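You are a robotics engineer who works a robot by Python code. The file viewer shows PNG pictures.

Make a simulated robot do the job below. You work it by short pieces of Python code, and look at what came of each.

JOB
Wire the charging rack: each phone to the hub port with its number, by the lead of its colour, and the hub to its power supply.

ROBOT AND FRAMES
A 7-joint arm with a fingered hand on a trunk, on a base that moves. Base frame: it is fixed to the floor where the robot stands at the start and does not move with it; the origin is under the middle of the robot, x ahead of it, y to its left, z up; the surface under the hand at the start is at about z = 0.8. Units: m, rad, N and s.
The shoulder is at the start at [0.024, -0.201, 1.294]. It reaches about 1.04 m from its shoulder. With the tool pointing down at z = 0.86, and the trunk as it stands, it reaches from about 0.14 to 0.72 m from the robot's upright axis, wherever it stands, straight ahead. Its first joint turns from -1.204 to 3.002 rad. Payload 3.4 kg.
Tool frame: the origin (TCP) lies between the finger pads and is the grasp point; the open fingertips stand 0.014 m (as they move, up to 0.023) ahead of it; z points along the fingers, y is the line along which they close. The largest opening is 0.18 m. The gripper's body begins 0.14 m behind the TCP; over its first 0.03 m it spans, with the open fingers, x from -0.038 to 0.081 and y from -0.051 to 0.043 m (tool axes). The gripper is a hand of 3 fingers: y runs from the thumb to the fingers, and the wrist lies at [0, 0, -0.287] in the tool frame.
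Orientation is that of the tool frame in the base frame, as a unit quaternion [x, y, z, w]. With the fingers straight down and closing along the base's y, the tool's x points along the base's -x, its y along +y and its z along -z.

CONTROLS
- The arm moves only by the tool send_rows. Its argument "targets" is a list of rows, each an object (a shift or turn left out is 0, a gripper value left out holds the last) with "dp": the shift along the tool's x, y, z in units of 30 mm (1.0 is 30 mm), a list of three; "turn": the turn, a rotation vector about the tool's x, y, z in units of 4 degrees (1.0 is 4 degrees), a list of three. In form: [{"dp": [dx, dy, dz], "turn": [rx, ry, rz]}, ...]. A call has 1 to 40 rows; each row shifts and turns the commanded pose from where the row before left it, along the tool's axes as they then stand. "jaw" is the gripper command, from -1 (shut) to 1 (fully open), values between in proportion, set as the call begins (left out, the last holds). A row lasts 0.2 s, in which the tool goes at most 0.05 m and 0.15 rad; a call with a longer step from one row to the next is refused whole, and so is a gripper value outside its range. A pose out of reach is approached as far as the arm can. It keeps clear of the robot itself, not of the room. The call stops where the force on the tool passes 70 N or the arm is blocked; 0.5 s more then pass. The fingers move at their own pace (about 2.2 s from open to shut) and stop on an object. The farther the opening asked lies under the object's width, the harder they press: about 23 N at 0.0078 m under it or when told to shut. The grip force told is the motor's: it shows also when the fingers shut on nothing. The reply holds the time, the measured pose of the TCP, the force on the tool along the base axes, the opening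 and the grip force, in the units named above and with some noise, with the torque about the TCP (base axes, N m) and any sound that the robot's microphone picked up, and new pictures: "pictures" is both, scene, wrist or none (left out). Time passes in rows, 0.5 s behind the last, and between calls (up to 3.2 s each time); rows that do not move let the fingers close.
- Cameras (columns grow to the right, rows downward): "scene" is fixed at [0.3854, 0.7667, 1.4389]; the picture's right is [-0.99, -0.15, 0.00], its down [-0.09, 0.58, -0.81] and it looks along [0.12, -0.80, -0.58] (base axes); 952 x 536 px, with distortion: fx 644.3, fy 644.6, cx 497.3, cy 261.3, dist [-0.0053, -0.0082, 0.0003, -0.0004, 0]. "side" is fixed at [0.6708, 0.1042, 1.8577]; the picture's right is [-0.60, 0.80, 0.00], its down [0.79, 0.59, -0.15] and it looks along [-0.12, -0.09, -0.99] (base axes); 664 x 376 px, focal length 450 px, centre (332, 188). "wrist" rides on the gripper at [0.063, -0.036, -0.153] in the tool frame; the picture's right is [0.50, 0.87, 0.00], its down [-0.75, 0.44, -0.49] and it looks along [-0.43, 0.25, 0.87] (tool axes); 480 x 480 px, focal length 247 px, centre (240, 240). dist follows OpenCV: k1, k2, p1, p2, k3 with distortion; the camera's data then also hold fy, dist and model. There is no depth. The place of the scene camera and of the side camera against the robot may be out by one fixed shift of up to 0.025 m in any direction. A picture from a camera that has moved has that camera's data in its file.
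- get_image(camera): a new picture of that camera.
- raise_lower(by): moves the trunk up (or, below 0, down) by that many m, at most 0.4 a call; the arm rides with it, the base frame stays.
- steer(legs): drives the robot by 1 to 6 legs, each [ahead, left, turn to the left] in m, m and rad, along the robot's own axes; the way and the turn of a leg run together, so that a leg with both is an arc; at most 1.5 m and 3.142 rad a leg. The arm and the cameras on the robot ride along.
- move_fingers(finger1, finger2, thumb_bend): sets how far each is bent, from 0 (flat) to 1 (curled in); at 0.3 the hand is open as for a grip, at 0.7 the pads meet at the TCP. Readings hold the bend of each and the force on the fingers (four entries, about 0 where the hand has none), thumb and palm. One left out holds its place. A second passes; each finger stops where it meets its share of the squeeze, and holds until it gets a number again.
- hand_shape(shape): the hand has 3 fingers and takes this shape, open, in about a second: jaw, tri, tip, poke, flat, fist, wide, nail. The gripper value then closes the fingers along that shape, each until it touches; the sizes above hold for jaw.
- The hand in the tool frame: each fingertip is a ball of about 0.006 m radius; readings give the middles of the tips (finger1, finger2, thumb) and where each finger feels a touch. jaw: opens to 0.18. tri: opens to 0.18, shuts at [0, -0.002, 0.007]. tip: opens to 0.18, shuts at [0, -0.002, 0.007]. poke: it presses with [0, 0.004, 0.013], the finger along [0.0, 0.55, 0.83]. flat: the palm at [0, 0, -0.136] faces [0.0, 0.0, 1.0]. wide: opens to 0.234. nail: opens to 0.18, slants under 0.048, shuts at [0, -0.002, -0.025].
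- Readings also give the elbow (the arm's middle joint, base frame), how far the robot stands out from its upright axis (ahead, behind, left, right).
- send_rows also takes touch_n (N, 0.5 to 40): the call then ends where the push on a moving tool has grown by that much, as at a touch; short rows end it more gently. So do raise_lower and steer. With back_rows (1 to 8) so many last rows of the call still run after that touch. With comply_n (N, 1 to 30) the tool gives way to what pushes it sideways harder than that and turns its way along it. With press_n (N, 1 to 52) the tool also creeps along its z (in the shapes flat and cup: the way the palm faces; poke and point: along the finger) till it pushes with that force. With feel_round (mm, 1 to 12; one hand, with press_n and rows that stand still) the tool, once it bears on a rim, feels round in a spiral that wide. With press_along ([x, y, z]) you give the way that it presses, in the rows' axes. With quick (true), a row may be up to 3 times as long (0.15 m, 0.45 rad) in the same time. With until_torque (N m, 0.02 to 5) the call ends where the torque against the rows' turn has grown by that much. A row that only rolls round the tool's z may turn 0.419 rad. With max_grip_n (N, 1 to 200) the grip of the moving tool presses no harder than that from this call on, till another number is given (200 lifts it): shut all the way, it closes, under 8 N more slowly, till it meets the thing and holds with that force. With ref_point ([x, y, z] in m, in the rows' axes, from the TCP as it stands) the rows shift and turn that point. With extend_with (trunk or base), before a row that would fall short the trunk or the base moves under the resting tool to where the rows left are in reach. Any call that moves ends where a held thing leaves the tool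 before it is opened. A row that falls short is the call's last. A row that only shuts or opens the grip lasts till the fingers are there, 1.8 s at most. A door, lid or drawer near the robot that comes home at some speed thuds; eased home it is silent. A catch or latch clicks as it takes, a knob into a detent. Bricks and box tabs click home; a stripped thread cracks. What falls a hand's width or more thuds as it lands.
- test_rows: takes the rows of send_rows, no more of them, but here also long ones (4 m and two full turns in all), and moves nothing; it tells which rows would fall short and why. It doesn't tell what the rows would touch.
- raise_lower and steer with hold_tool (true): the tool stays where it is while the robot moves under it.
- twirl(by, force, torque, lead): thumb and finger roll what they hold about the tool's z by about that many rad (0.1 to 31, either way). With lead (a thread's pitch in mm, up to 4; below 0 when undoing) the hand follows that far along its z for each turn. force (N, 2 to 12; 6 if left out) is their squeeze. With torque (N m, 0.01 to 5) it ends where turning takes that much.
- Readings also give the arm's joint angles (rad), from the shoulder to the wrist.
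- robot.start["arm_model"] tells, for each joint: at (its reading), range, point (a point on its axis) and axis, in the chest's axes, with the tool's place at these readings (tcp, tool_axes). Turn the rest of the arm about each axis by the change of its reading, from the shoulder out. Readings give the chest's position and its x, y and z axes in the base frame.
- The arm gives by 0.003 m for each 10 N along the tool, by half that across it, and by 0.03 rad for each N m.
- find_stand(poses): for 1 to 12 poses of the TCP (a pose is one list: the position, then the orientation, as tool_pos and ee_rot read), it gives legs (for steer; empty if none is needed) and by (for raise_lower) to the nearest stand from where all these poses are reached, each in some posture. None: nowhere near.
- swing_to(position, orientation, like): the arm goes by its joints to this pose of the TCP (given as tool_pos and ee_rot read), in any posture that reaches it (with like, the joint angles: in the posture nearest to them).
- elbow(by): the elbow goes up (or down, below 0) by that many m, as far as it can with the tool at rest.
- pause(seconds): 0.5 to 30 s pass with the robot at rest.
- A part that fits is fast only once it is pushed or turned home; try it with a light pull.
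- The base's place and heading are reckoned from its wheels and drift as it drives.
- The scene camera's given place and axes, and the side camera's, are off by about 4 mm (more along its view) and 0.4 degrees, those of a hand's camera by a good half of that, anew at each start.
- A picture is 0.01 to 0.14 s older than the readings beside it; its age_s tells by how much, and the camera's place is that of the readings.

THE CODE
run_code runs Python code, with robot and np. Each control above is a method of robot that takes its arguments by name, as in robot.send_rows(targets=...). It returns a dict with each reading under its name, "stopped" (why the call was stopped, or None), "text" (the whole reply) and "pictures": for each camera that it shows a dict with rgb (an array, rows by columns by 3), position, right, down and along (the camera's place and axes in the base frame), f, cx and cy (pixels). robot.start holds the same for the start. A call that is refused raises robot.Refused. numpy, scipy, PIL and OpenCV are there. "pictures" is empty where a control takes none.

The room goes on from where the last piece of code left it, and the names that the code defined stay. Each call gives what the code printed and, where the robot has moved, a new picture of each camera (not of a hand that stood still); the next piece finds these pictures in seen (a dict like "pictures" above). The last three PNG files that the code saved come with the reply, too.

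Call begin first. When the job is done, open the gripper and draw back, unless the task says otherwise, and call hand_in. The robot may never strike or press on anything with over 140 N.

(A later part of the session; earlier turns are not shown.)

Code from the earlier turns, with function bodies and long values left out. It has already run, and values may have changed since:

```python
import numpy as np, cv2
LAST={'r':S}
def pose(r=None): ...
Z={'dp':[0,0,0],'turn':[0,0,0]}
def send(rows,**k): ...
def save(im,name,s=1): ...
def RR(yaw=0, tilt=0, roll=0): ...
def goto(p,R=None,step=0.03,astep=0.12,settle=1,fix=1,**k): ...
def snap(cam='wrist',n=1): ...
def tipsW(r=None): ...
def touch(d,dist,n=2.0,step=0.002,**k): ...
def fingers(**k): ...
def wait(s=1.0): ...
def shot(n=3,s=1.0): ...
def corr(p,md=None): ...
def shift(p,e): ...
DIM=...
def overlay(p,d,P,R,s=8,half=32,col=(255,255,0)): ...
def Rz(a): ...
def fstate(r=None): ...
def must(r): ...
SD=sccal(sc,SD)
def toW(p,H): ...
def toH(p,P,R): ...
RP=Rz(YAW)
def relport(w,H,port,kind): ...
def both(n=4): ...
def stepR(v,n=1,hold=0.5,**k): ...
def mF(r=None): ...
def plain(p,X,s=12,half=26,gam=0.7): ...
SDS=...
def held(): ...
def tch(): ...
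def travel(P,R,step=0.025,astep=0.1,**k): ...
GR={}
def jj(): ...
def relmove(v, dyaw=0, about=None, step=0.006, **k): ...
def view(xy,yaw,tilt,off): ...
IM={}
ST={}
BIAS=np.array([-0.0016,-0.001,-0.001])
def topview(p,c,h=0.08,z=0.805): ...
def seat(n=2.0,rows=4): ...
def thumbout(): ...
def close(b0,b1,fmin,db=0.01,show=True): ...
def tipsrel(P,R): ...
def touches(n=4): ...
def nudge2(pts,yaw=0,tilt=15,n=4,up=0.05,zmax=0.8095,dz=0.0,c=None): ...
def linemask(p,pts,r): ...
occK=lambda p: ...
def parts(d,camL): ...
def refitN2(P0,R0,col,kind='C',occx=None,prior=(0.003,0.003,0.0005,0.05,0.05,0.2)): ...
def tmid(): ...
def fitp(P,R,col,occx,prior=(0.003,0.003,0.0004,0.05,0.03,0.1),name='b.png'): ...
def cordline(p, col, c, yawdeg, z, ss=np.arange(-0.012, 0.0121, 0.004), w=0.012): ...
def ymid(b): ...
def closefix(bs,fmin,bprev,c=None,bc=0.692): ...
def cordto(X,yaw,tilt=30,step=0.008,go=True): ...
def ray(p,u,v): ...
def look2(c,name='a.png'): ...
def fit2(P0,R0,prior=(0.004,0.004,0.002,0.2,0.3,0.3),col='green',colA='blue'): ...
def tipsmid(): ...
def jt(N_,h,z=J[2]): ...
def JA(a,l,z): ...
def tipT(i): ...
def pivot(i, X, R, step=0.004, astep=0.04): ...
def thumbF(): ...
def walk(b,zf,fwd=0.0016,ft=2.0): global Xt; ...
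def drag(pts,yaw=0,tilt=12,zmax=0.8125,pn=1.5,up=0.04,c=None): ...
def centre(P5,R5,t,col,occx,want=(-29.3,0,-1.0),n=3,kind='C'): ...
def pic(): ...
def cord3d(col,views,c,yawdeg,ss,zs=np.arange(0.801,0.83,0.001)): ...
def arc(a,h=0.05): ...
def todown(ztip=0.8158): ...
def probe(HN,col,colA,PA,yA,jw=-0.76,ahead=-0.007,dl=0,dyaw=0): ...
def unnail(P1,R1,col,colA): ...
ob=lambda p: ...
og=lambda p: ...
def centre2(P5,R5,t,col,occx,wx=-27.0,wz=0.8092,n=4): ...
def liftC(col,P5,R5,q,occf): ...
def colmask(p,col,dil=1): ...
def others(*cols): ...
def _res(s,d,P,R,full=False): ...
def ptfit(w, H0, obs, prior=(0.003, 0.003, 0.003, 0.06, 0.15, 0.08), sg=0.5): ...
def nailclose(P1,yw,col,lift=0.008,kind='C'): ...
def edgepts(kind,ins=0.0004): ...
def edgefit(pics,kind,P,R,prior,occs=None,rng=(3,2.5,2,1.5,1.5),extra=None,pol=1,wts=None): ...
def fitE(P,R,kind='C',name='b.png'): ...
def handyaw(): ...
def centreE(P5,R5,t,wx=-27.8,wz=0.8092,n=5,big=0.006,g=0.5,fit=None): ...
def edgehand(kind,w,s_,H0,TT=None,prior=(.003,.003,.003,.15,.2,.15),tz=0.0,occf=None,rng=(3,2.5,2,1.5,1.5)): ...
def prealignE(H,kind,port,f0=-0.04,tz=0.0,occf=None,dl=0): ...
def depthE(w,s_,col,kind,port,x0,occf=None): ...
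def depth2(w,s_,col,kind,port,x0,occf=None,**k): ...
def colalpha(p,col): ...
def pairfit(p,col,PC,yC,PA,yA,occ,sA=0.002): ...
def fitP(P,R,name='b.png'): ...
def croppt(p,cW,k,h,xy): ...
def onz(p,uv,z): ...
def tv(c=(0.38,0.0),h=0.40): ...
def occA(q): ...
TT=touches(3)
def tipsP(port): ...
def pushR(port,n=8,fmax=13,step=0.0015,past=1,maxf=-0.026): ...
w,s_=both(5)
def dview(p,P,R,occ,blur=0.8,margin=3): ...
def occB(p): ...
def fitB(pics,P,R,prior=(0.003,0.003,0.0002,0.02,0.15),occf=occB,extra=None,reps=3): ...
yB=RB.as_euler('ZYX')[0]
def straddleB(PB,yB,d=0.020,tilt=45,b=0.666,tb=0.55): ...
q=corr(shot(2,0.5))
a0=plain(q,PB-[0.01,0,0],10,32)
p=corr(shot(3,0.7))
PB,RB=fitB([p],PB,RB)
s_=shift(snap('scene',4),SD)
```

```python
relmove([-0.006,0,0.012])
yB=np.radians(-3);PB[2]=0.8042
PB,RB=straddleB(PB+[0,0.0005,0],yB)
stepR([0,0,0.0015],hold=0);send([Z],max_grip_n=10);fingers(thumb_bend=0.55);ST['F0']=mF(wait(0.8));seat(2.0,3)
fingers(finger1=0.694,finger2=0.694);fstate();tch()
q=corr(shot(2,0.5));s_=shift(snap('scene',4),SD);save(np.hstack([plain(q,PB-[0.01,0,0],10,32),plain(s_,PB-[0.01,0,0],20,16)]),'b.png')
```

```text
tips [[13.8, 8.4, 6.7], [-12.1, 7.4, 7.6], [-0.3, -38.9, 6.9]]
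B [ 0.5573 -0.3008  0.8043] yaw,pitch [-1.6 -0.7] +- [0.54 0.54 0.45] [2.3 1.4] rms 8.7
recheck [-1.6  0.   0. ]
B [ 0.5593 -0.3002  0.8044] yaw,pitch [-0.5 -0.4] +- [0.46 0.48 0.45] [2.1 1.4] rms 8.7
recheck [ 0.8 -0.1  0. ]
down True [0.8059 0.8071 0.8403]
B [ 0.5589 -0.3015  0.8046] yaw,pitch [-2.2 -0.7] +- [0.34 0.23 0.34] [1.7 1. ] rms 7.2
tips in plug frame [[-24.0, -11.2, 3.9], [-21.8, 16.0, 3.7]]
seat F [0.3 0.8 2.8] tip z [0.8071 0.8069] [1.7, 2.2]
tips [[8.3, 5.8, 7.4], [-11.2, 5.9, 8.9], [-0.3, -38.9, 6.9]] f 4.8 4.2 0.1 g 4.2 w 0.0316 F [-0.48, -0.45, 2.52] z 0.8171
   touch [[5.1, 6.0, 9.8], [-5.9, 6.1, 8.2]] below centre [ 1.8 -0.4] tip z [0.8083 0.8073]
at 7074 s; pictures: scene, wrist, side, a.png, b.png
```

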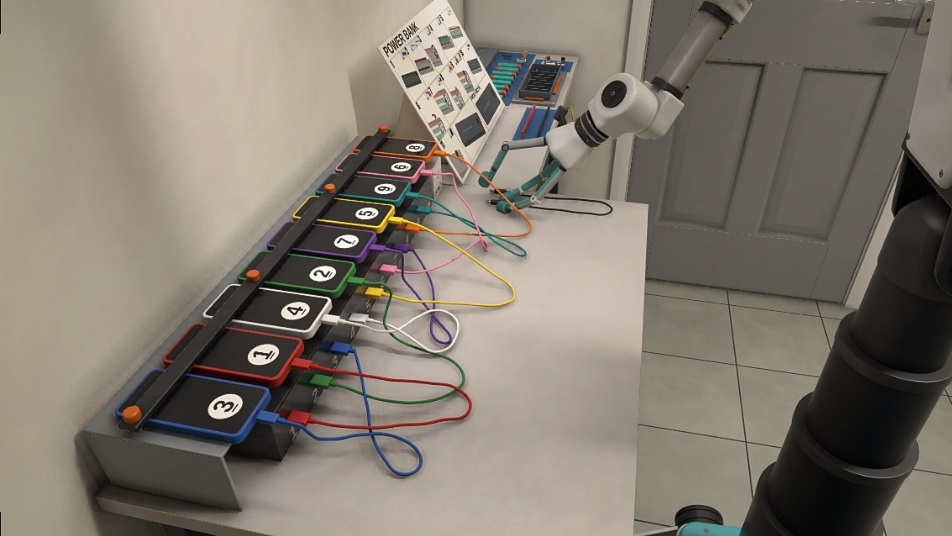

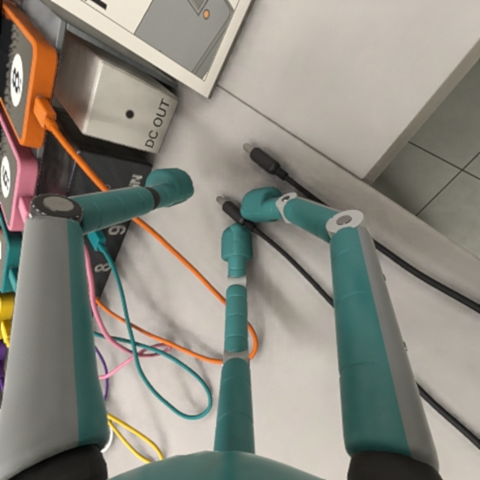

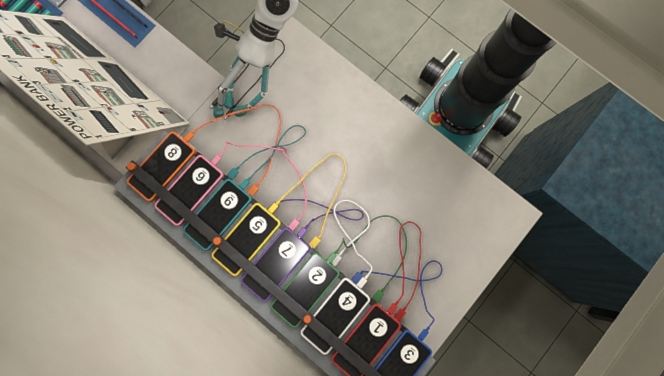

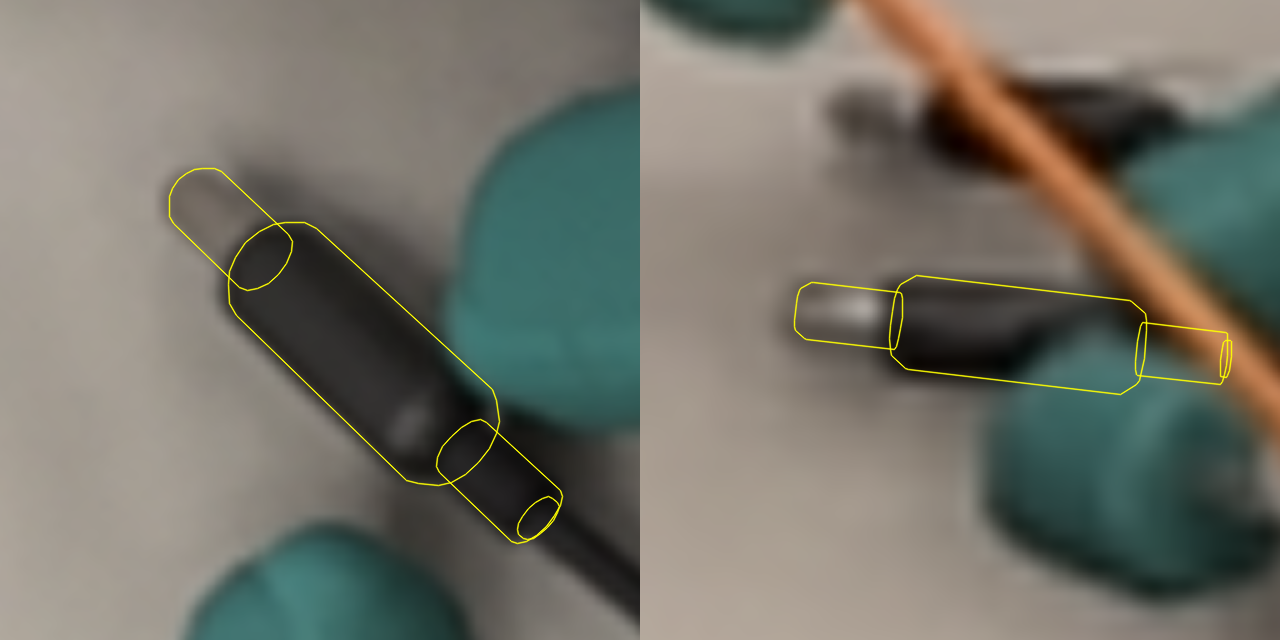

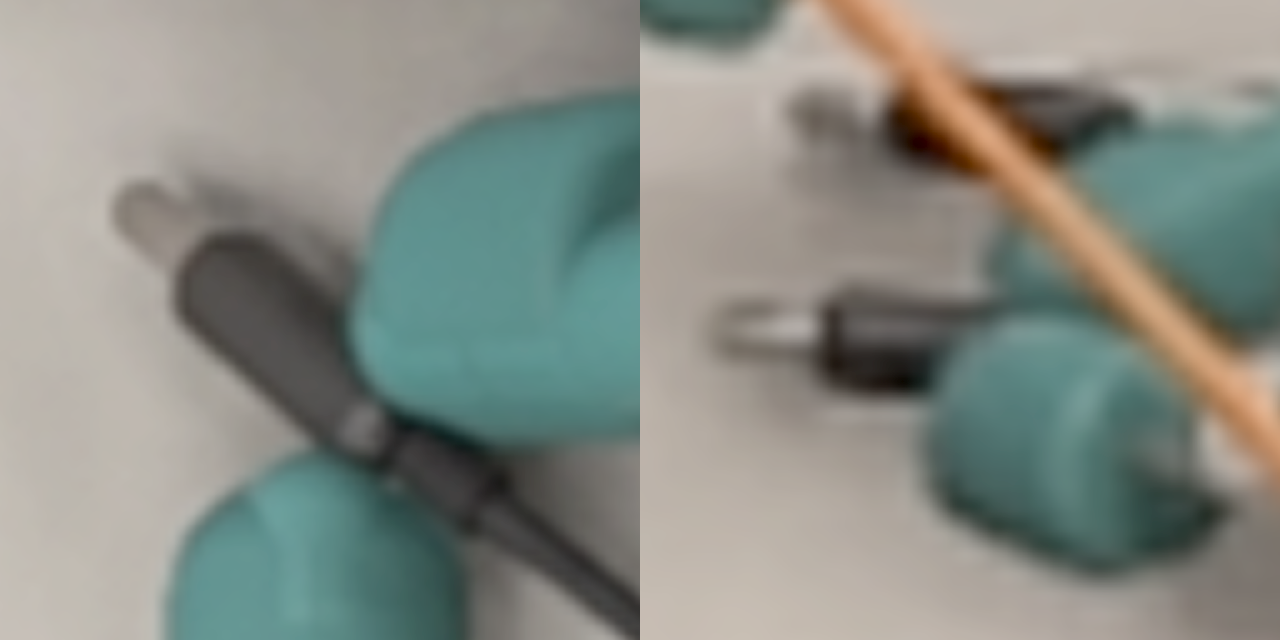

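```python
relmove([0,0,0.004],step=0.001);fstate();tch()
relmove([0,0,0.014],step=0.003);fstate();TT=touches(3);print((TT*1e3).round(1).tolist())
w,s_=both();c=PB+[-0.01,0,0.018];save(np.hstack([plain(w,c,10,32),plain(s_,c,16,20)]),'a.png')
```

```text
tips [[9.4, 6.6, 10.1], [-10.5, 6.6, 8.9], [-0.3, -38.9, 6.9]] f 4.9 4.9 0.0 g 4.7 w 0.0328 F [0.5, 1.1, 0.4] z 0.8208
   touch [[4.9, 6.9, 7.7], [-5.2, 6.2, 7.9]] below centre [-1.5 -1. ] tip z [0.8091 0.8099]
tips [[9.4, 6.6, 10.1], [-10.5, 6.6, 8.9], [-0.3, -38.9, 6.9]] f 4.8 4.7 0.0 g 4.6 w 0.0328 F [0.0, -0.9, -0.7] z 0.8353
[[5.4, 6.8, 7.6], [-4.9, 5.5, 8.3]]
reg ['dcout'] shift mm [ 0.2 -0.1  0.4] res px 0.00
at 7080 s; pictures: scene, wrist, side, a.png
```

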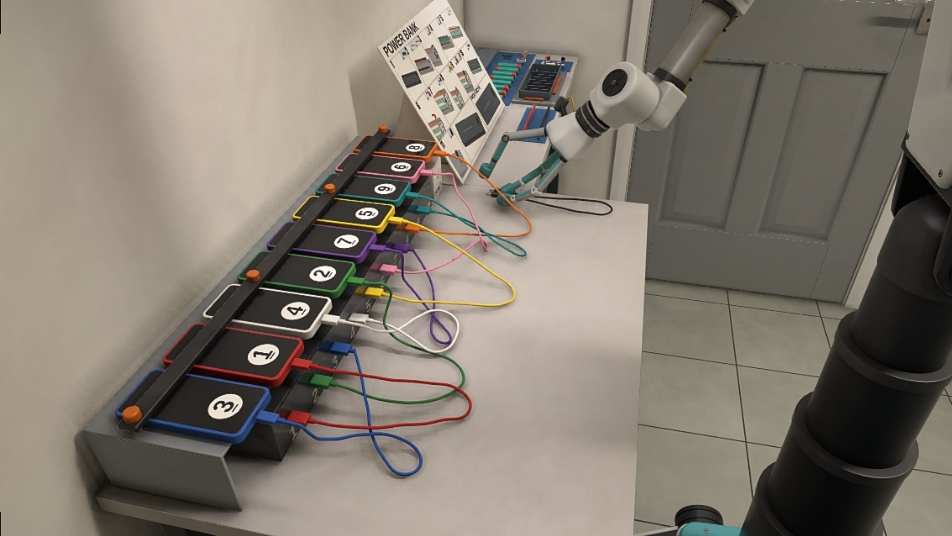

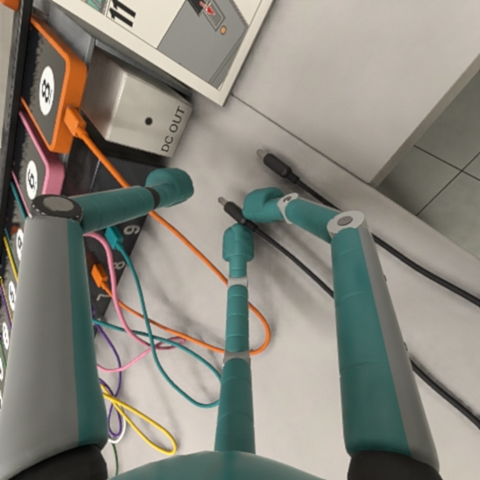

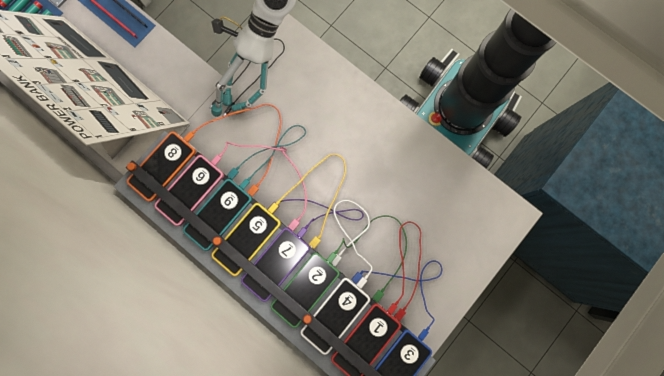

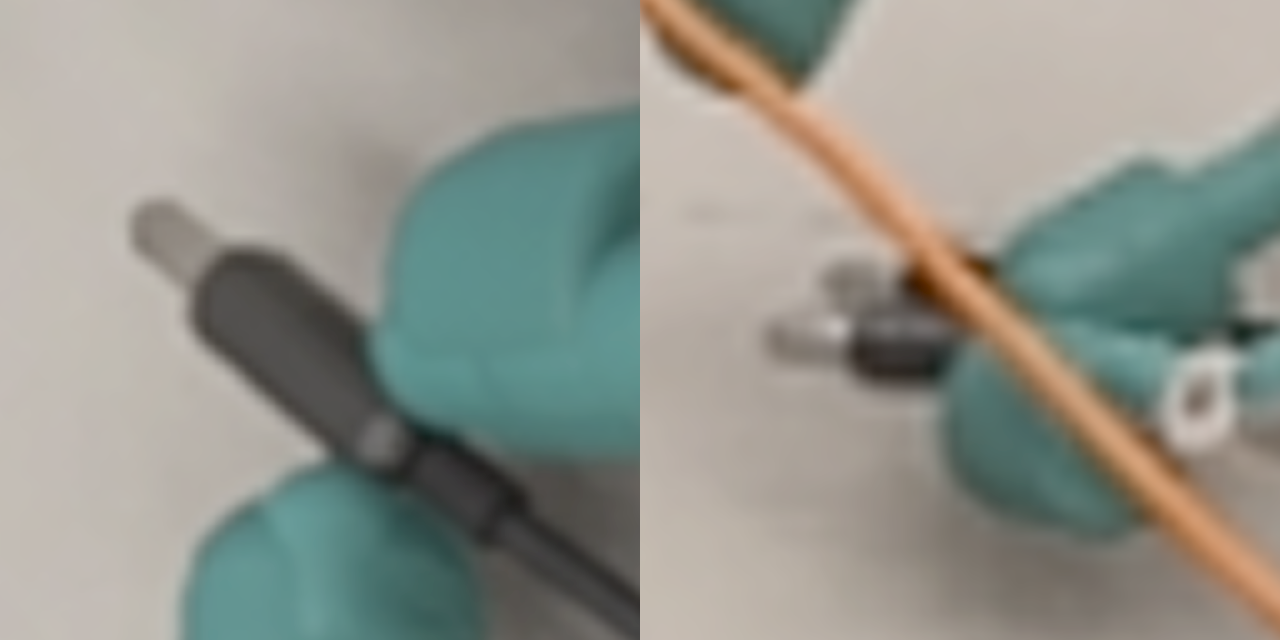

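```python
def handB(H,pics=None,prior=(0.003,0.002,0.002,0.12,0.1),use=('scene',),show='a.png'):
    w,s_=both();sd=shift(snap('side',5),SDS);TT=touches(3);Pt,Rt=w['tool'];TW=Pt+Rt.apply(TT);P,R=toW(w,H)
    def extra(P,R):
        t=R.inv().apply(TW-P);return np.r_[15*t[:,1].mean()/0.0008,15*t[:,2].mean()/0.0012]
    P,R=fitB([w]+[{'scene':s_,'side':sd}[k] for k in use],P,R,prior=prior,extra=extra)
    print('touch',(R.inv().apply(TW-P)*1e3).round(1).tolist(),'ff',LAST['r']['finger forces'][:2])
    save(np.hstack([overlay(w,DIM['B'],P,R,10,32),overlay(s_,DIM['B'],P,R,20,16),overlay(sd,DIM['B'],P,R,20,16)]),show);return toH(w,P,R),w
H=toH(w,PB+[0.002,0,0.019],Rz(np.radians(-2)))
H,w=handB(H,use=(),show='b.png')
relmove([-0.025,0,0.02],step=0.006);relmove([-0.01,0.01,0.03],step=0.006);held()
relmove([0,0.06,0.0],step=0.008);held();fstate()
H,w=handB(H,use=())
```

```text
reg ['dcout'] shift mm [ 0.2 -0.1  0.4] res px 0.00
B [ 0.557  -0.2996  0.8251] yaw,pitch [ 1.7 -2.7] +- [0.46 0.31 0.64] [2.4 1. ] rms 3.7
touch [[-19.7, -5.1, 0.8], [-18.6, 4.4, 1.3]] ff [4.8, 4.8]
tips [[9.4, 6.6, 10.1], [-10.5, 6.6, 8.9], [-0.3, -38.9, 6.9]] f 4.7 4.8 0.0 g 5.2 w 0.0328 F [-0.2, 0.7, -0.7] z 0.8859
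no rack features
B [ 0.5248 -0.2275  0.8757] yaw,pitch [ 1.6 -1.9] +- [0.25 0.12 0.34] [1.4 0.6] rms 2.8
touch [[-21.4, -5.3, 0.7], [-20.2, 4.8, 0.0]] ff [4.8, 4.7]
at 7091 s; pictures: scene, wrist, side, b.png, a.png
```

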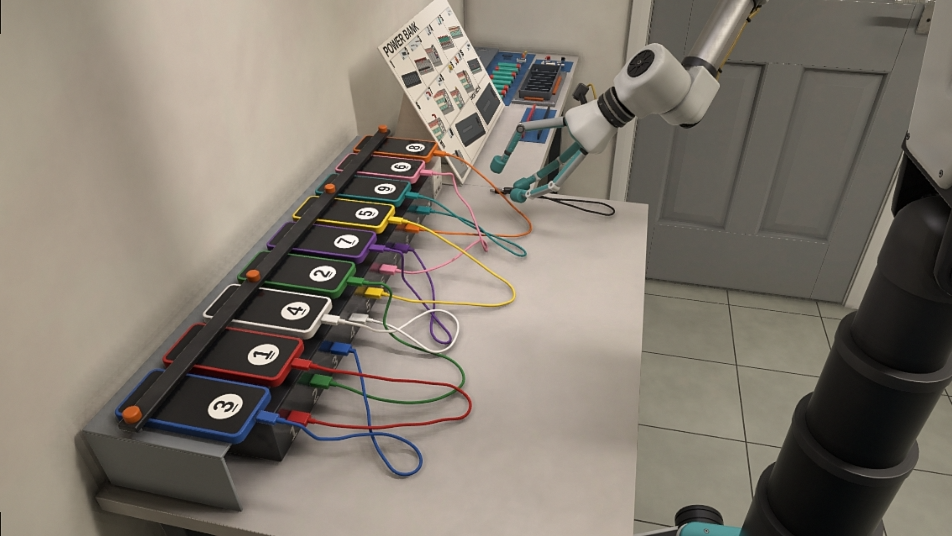

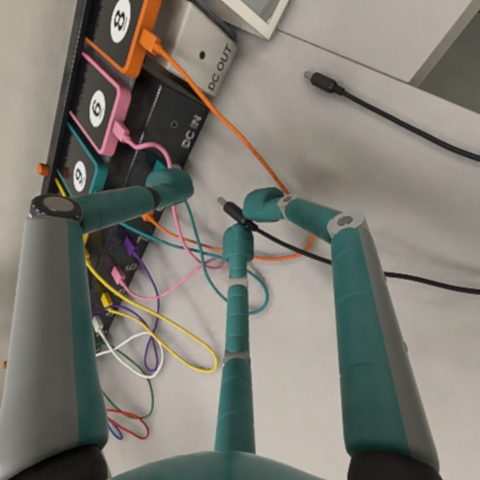

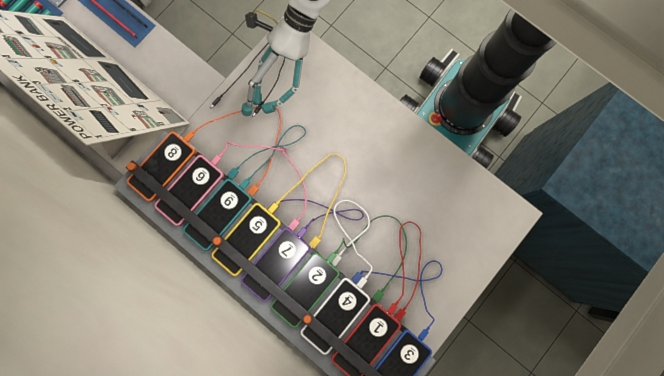

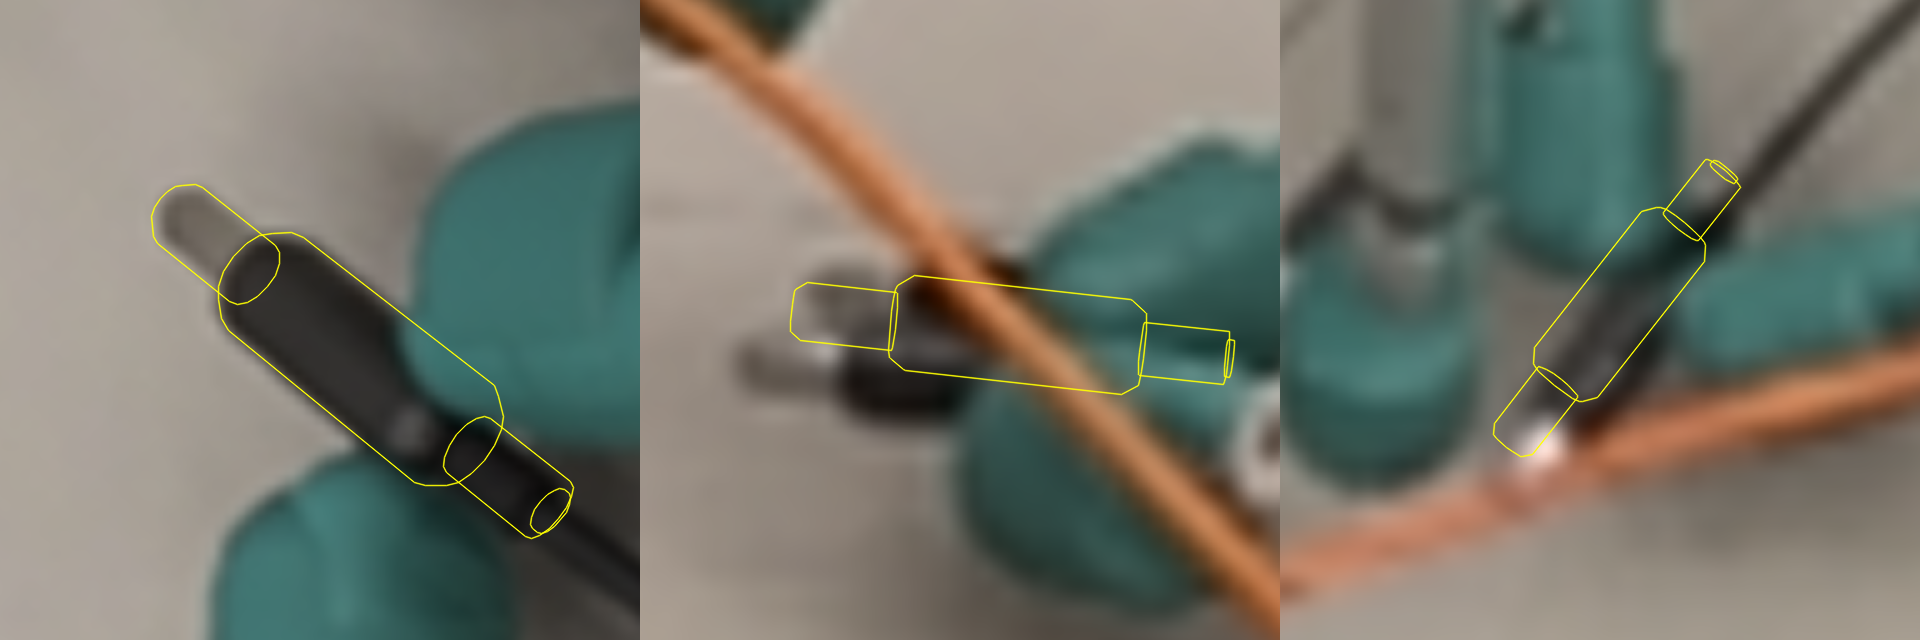

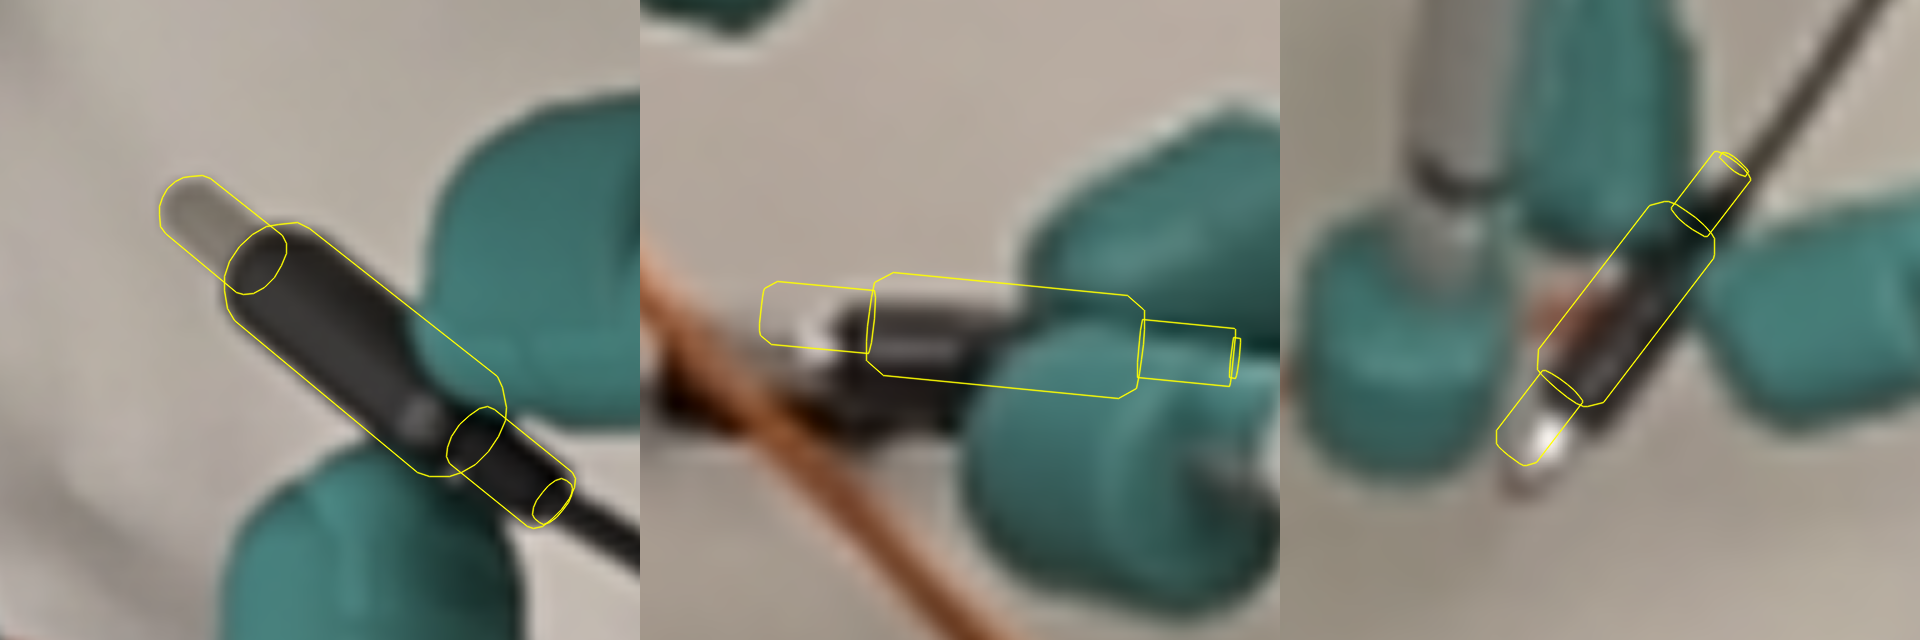

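```python
def handB(H,prior=(0.003,0.002,0.003,0.12,0.1),use=('scene','side'),show='a.png',st=0.004):
    w,s_=both();sd=shift(snap('side',6),SDS);TT=touches(3);Pt,Rt=w['tool'];TW=Pt+Rt.apply(TT);P,R=toW(w,H)
    def extra(P,R):
        t=R.inv().apply(TW-P);return np.r_[15*t[:,1].mean()/st,15*t[:,2].mean()/st]
    P,R=fitB([w]+[{'scene':s_,'side':sd}[k] for k in use],P,R,prior=prior,extra=extra,reps=4)
    print('touch',(R.inv().apply(TW-P)*1e3).round(1).tolist(),'ff',LAST['r']['finger forces'][:2]);IM.update(w=w,s=s_,sd=sd)
    save(np.hstack([overlay(w,DIM['B'],P,R,10,32),overlay(s_,DIM['B'],P,R,20,16),overlay(sd,DIM['B'],P,R,20,16)]),show);return toH(w,P,R),w
P,R=toW(w,H);u=P-w['position'];u/=np.linalg.norm(u);H=toH(w,P+0.0045*u,R)
thumbout();relmove([0.0,0.025,0.0],step=0.008);held()
H,w=handB(H);relport(w,H,'dcin','B');jj()
```

```text
no rack features
B [ 0.5217 -0.2136  0.8643] yaw,pitch [-22.6  15.4] +- [0.34 0.31 0.54] [3.6 2.8] rms 7.0
touch [[-21.5, -6.0, -0.9], [-22.9, 4.3, 2.2]] ff [3.4, 3.2]
nose to dcin (f,l,u) mm [-143.08   17.47   22.79] roll,pitch,yaw [ -0.3  15.7 -18.9]
q [0.7, 1.38, -1.72, 2.1, -0.34, -0.8, -1.26] elbow [0.11, -0.42, 1.3]
at 7098 s; pictures: scene, wrist, side, a.png
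```

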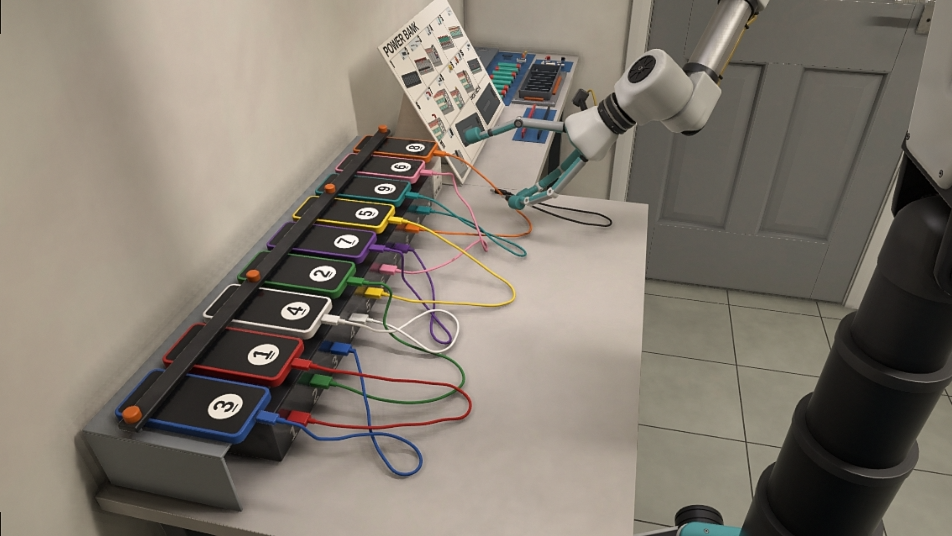

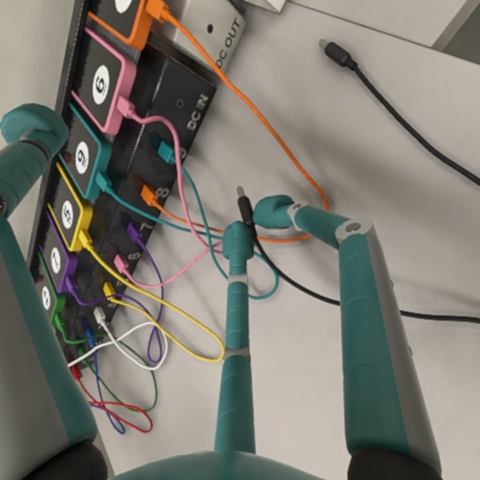

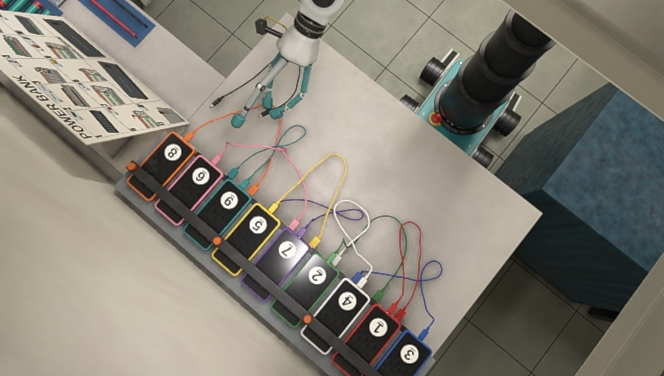

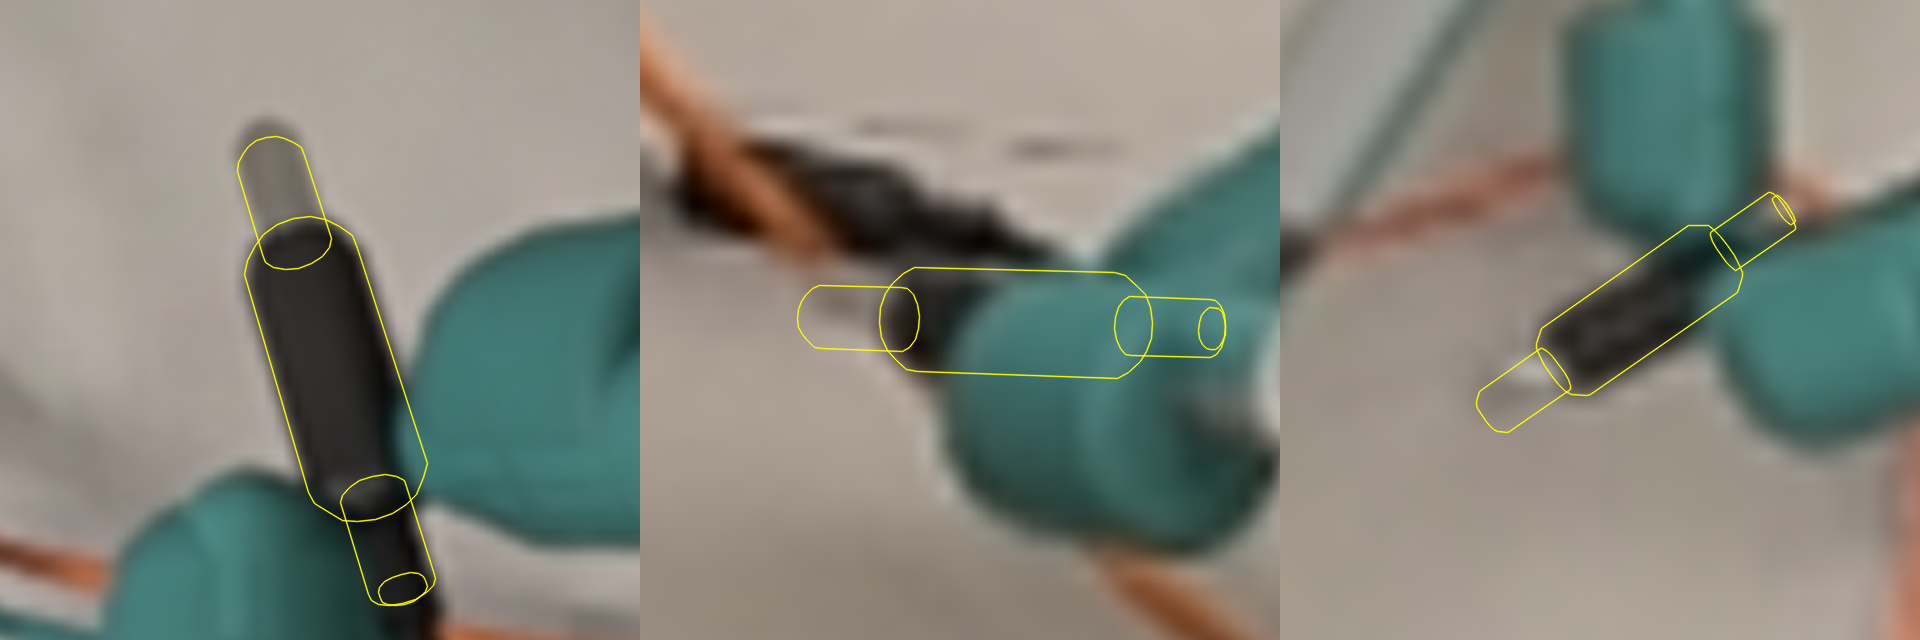

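```python
print(LAST['r']['bend'])
P,R=toW(w,H)
relmove([-0.005,-0.085,0],np.radians(12),P,step=0.008);held();fstate()
relmove([0,0,-0.045],step=0.006);fstate()
r=touch([0,0,-1],0.025,n=1.0,step=0.0012);print(r['stopped'] is not None,tipsW()[:2,2].round(4));fstate()
fingers(finger1=0.655,finger2=0.655);fstate()
P,R=pose();goto(P+[0,0,0.01],R,fix=0,step=0.003);P,R=pose();goto(P+[-0.015,0.01,0.03],R,fix=0,step=0.008)
p=corr(shot(3,0.7));save(topview(p,(0.53,-0.31),0.12,0.804),'a.png')
```

```text
[0.66, 0.68, 0.32]
tips [[7.3, 15.8, 9.1], [-8.9, 5.9, 8.8], [-0.1, -116.5, -3.1]] f 3.4 3.4 0.0 g 4.1 w 0.1186 F [-0.3, 1.1, 0.3] z 0.8851
tips [[7.3, 15.8, 9.1], [-8.9, 5.9, 8.8], [-0.1, -116.5, -3.1]] f 3.4 3.4 0.0 g 3.5 w 0.1186 F [-0.7, -0.1, 0.2] z 0.8378
True [0.8084 0.8157]
tips [[7.3, 15.8, 9.1], [-8.9, 5.9, 8.8], [-0.1, -116.5, -3.1]] f 4.3 3.5 0.0 g 4.2 w 0.1182 F [0.0, 0.2, 0.8] z 0.826
tips [[15.1, 8.1, 7.0], [-14.7, 9.2, 6.9], [-0.7, -130.0, -10.7]] f 0.1 0.1 0.0 g 0.1 w 0.127 F [-0.07, -0.04, 0.2] z 0.8258
at 7112 s; pictures: scene, wrist, side, a.png
```

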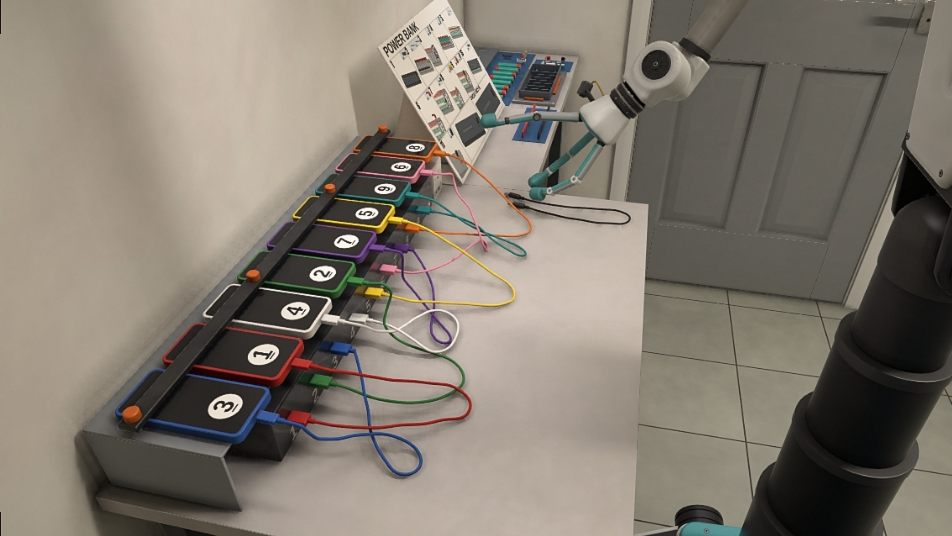

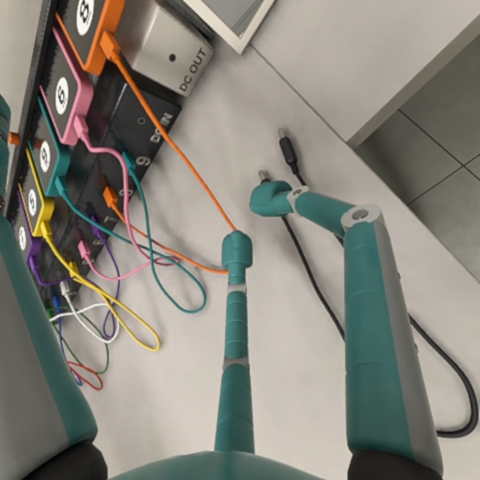

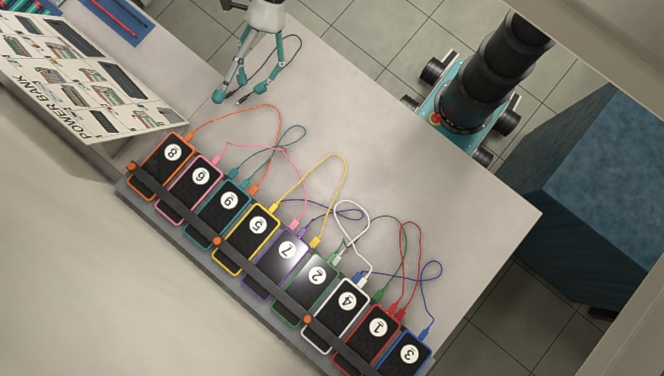

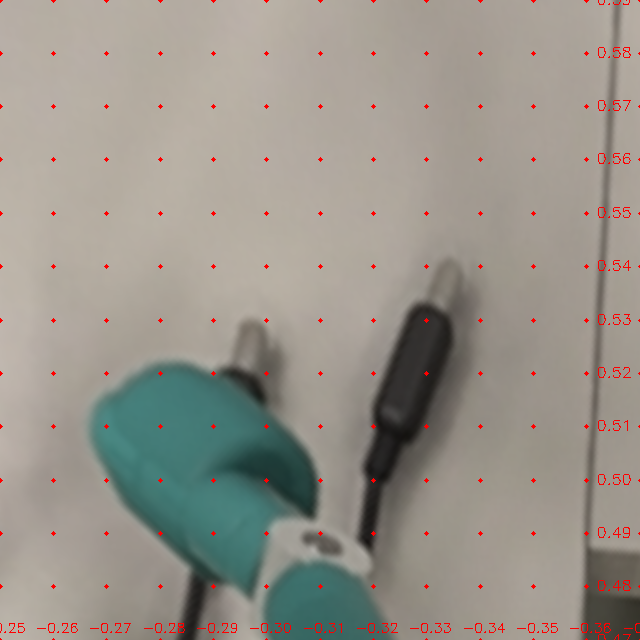

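```python
for i in range(2): fingers(thumb_bend=0.0)
p=view((0.52,-0.2955),-14,45,(-0.05,0.05,0.06))
PB,RB=fitB([p],np.array([0.520,-0.2955,0.8042]),Rz(np.radians(-14)));yB=RB.as_euler('ZYX')[0]
save(overlay(p,DIM['B'],PB,RB,10,32),'c.png')
PB,RB=straddleB(PB,yB,d=0.018,tb=0.0)
stepR([0,0,0.0015],hold=0);ST['F0']=mF(wait(0.8));seat(2.0,3)
p=corr(shot(2,0.5));PB,RB=fitB([p],PB,RB);print('tips in plug frame',(tipsrel(PB,RB)*1e3).round(1).tolist());jj()
```

```text
B [ 0.519  -0.2966  0.8043] yaw,pitch [-13.4  -1.3] +- [0.15 0.07 0.13] [0.7 0.2] rms 2.6
tips [[14.3, 7.2, 6.7], [-13.7, 7.8, 7.6], [0.2, -137.8, -15.6]]
B [ 0.5181 -0.296   0.8045] yaw,pitch [-13.3  -0.2] +- [0.58 0.58 0.5 ] [2.4 1.7] rms 9.8
recheck [-1.6  0.5  0. ]
B [ 0.5177 -0.2966  0.8045] yaw,pitch [-14.3  -1.7] +- [0.55 0.36 0.51] [2.7 1.6] rms 10.4
recheck [-0.8  0.2  0. ]
down True [0.8085 0.8074 0.9275]
B [ 0.518  -0.2967  0.8048] yaw,pitch [-14.3  -2.7] +- [0.43 0.38 0.41] [2.3 1.5] rms 9.3
tips in plug frame [[-18.2, -11.7, 4.5], [-18.2, 15.8, 4.2]]
seat F [-0.2  0.1  0.5] tip z [0.8087 0.8085] [0.1, 0.2]
B [ 0.5178 -0.2975  0.8049] yaw,pitch [-14.9  -2.5] +- [0.44 0.3  0.44] [2.2 1.3] rms 8.7
tips in plug frame [[-15.8, -12.3, 5.4], [-16.1, 13.6, 5.2]]
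q [0.55, 1.34, -1.64, 1.84, -0.44, -0.73, -1.0] elbow [0.1, -0.41, 1.28]
at 7131 s; pictures: scene, wrist, side, c.png, a.png
```

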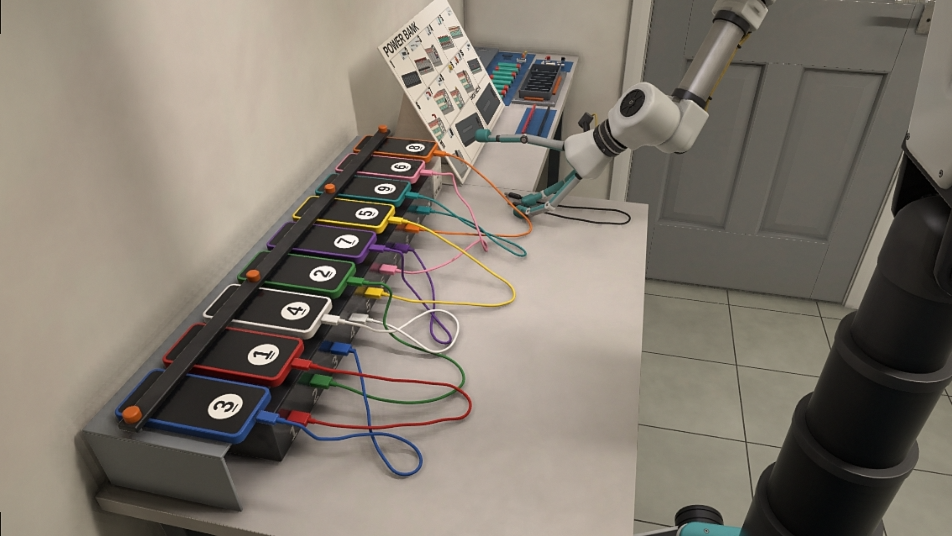

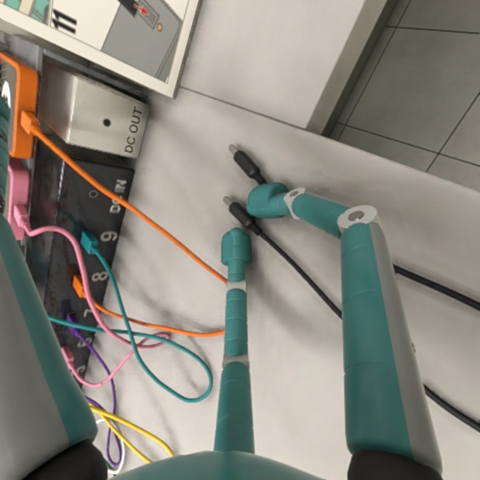

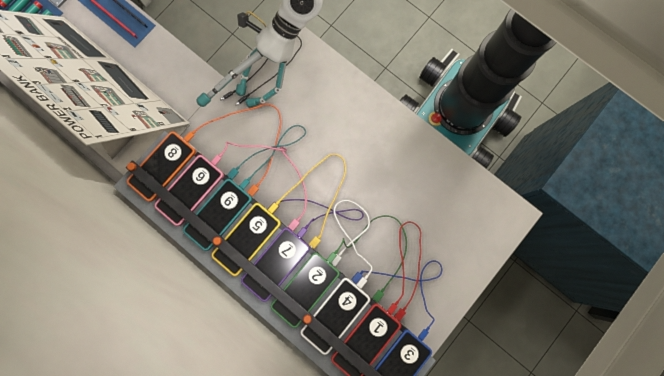

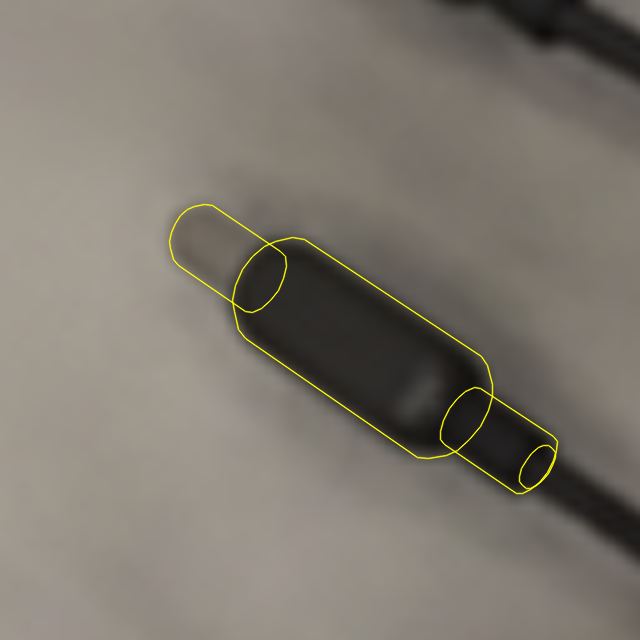

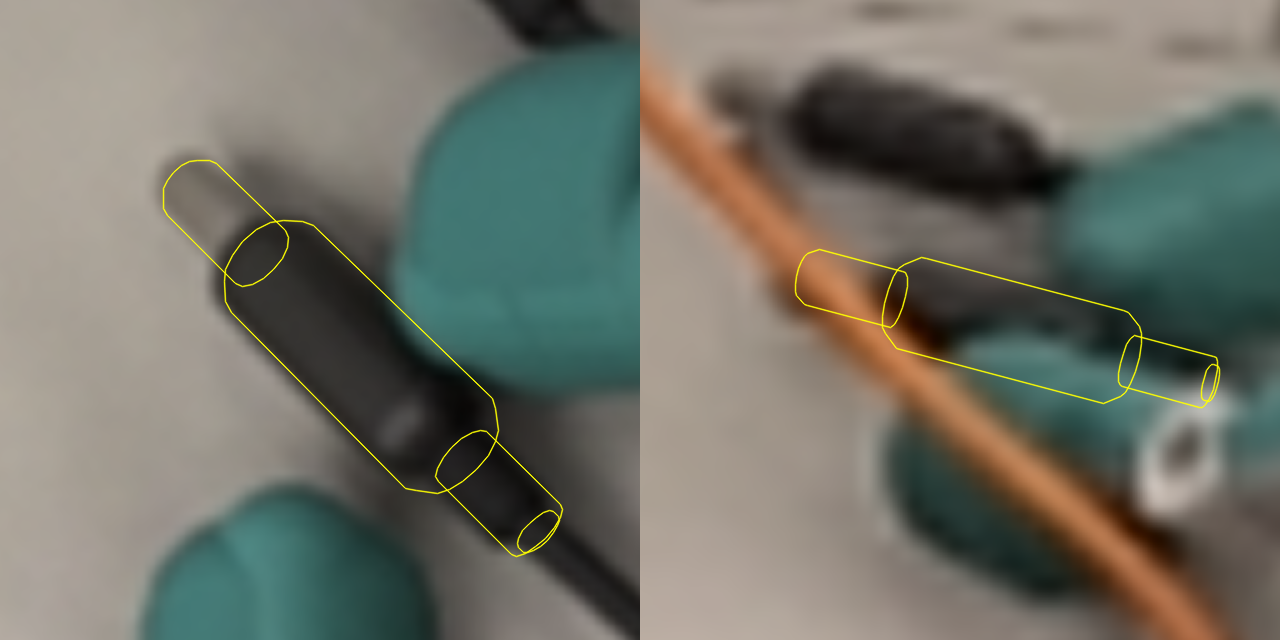

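```python
stepR(RP.inv().apply(Rz(yB).apply([-0.003,0,0.0005])));F=seat(2.5,4)
if F[2]<1.5: F=seat(2.5,3)
p=corr(shot(2,0.5));PB,RB=fitB([p],PB,RB);print('tips in plug frame',(tipsrel(PB,RB)*1e3).round(1).tolist())
fingers(finger1=0.696,finger2=0.696);fstate();tch();print(LAST['r']['bend'])
q=corr(shot(2,0.5));a0=plain(q,PB-[0.01,0,0],10,32)
relmove([0,0,0.004],step=0.001);fstate();tch()
relmove([0,0,0.014],step=0.003);fstate();tch()
w,s_=both();c=PB+[-0.01,0,0.018];save(np.hstack([a0,plain(w,c,10,32),plain(s_,c,16,20)]),'a.png')
```

```text
STOPPED: stopped in row 4: the held thing left the tool; the commanded pose is now the measured one
seat F [-0.6 -0.8  3.2] tip z [0.8082 0.8095] [1.7, 0.0]
B [ 0.5186 -0.2979  0.805 ] yaw,pitch [-15.5  -2.6] +- [0.41 0.24 0.44] [2.2 1.3] rms 9.1
tips in plug frame [[-20.6, -11.3, 4.1], [-21.5, 14.1, 5.8]]
tips [[5.2, 4.8, 7.0], [-7.3, 4.3, 7.6], [0.2, -137.8, -15.6]] f 0.0 0.1 0.1 g 0.1 w 0.1297 F [-0.02, -0.09, 0.23] z 0.818
   touch [[nan, nan, nan], [nan, nan, nan]] below centre [nan nan] tip z [0.81   0.8095]
[0.69, 0.69, 0.0]
tips [[7.6, 4.0, 7.1], [-7.3, 4.3, 7.6], [0.2, -137.8, -15.6]] f 0.0 0.1 0.1 g 0.0 w 0.1294 F [-0.2, -0.1, 0.1] z 0.8197
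   touch [[nan, nan, nan], [nan, nan, nan]] below centre [nan nan] tip z [0.8118 0.8113]
tips [[7.6, 4.0, 7.1], [-7.3, 4.3, 7.6], [0.2, -137.8, -15.6]] f 0.1 0.1 0.1 g 0.0 w 0.1294 F [0.6, -0.5, 0.0] z 0.835
   touch [[nan, nan, nan], [nan, nan, nan]] below centre [nan nan] tip z [0.8275 0.827 ]
reg ['dcout'] shift mm [0.3 0.6 0.7] res px 0.01
at 7146 s; pictures: scene, wrist, side, a.png
```

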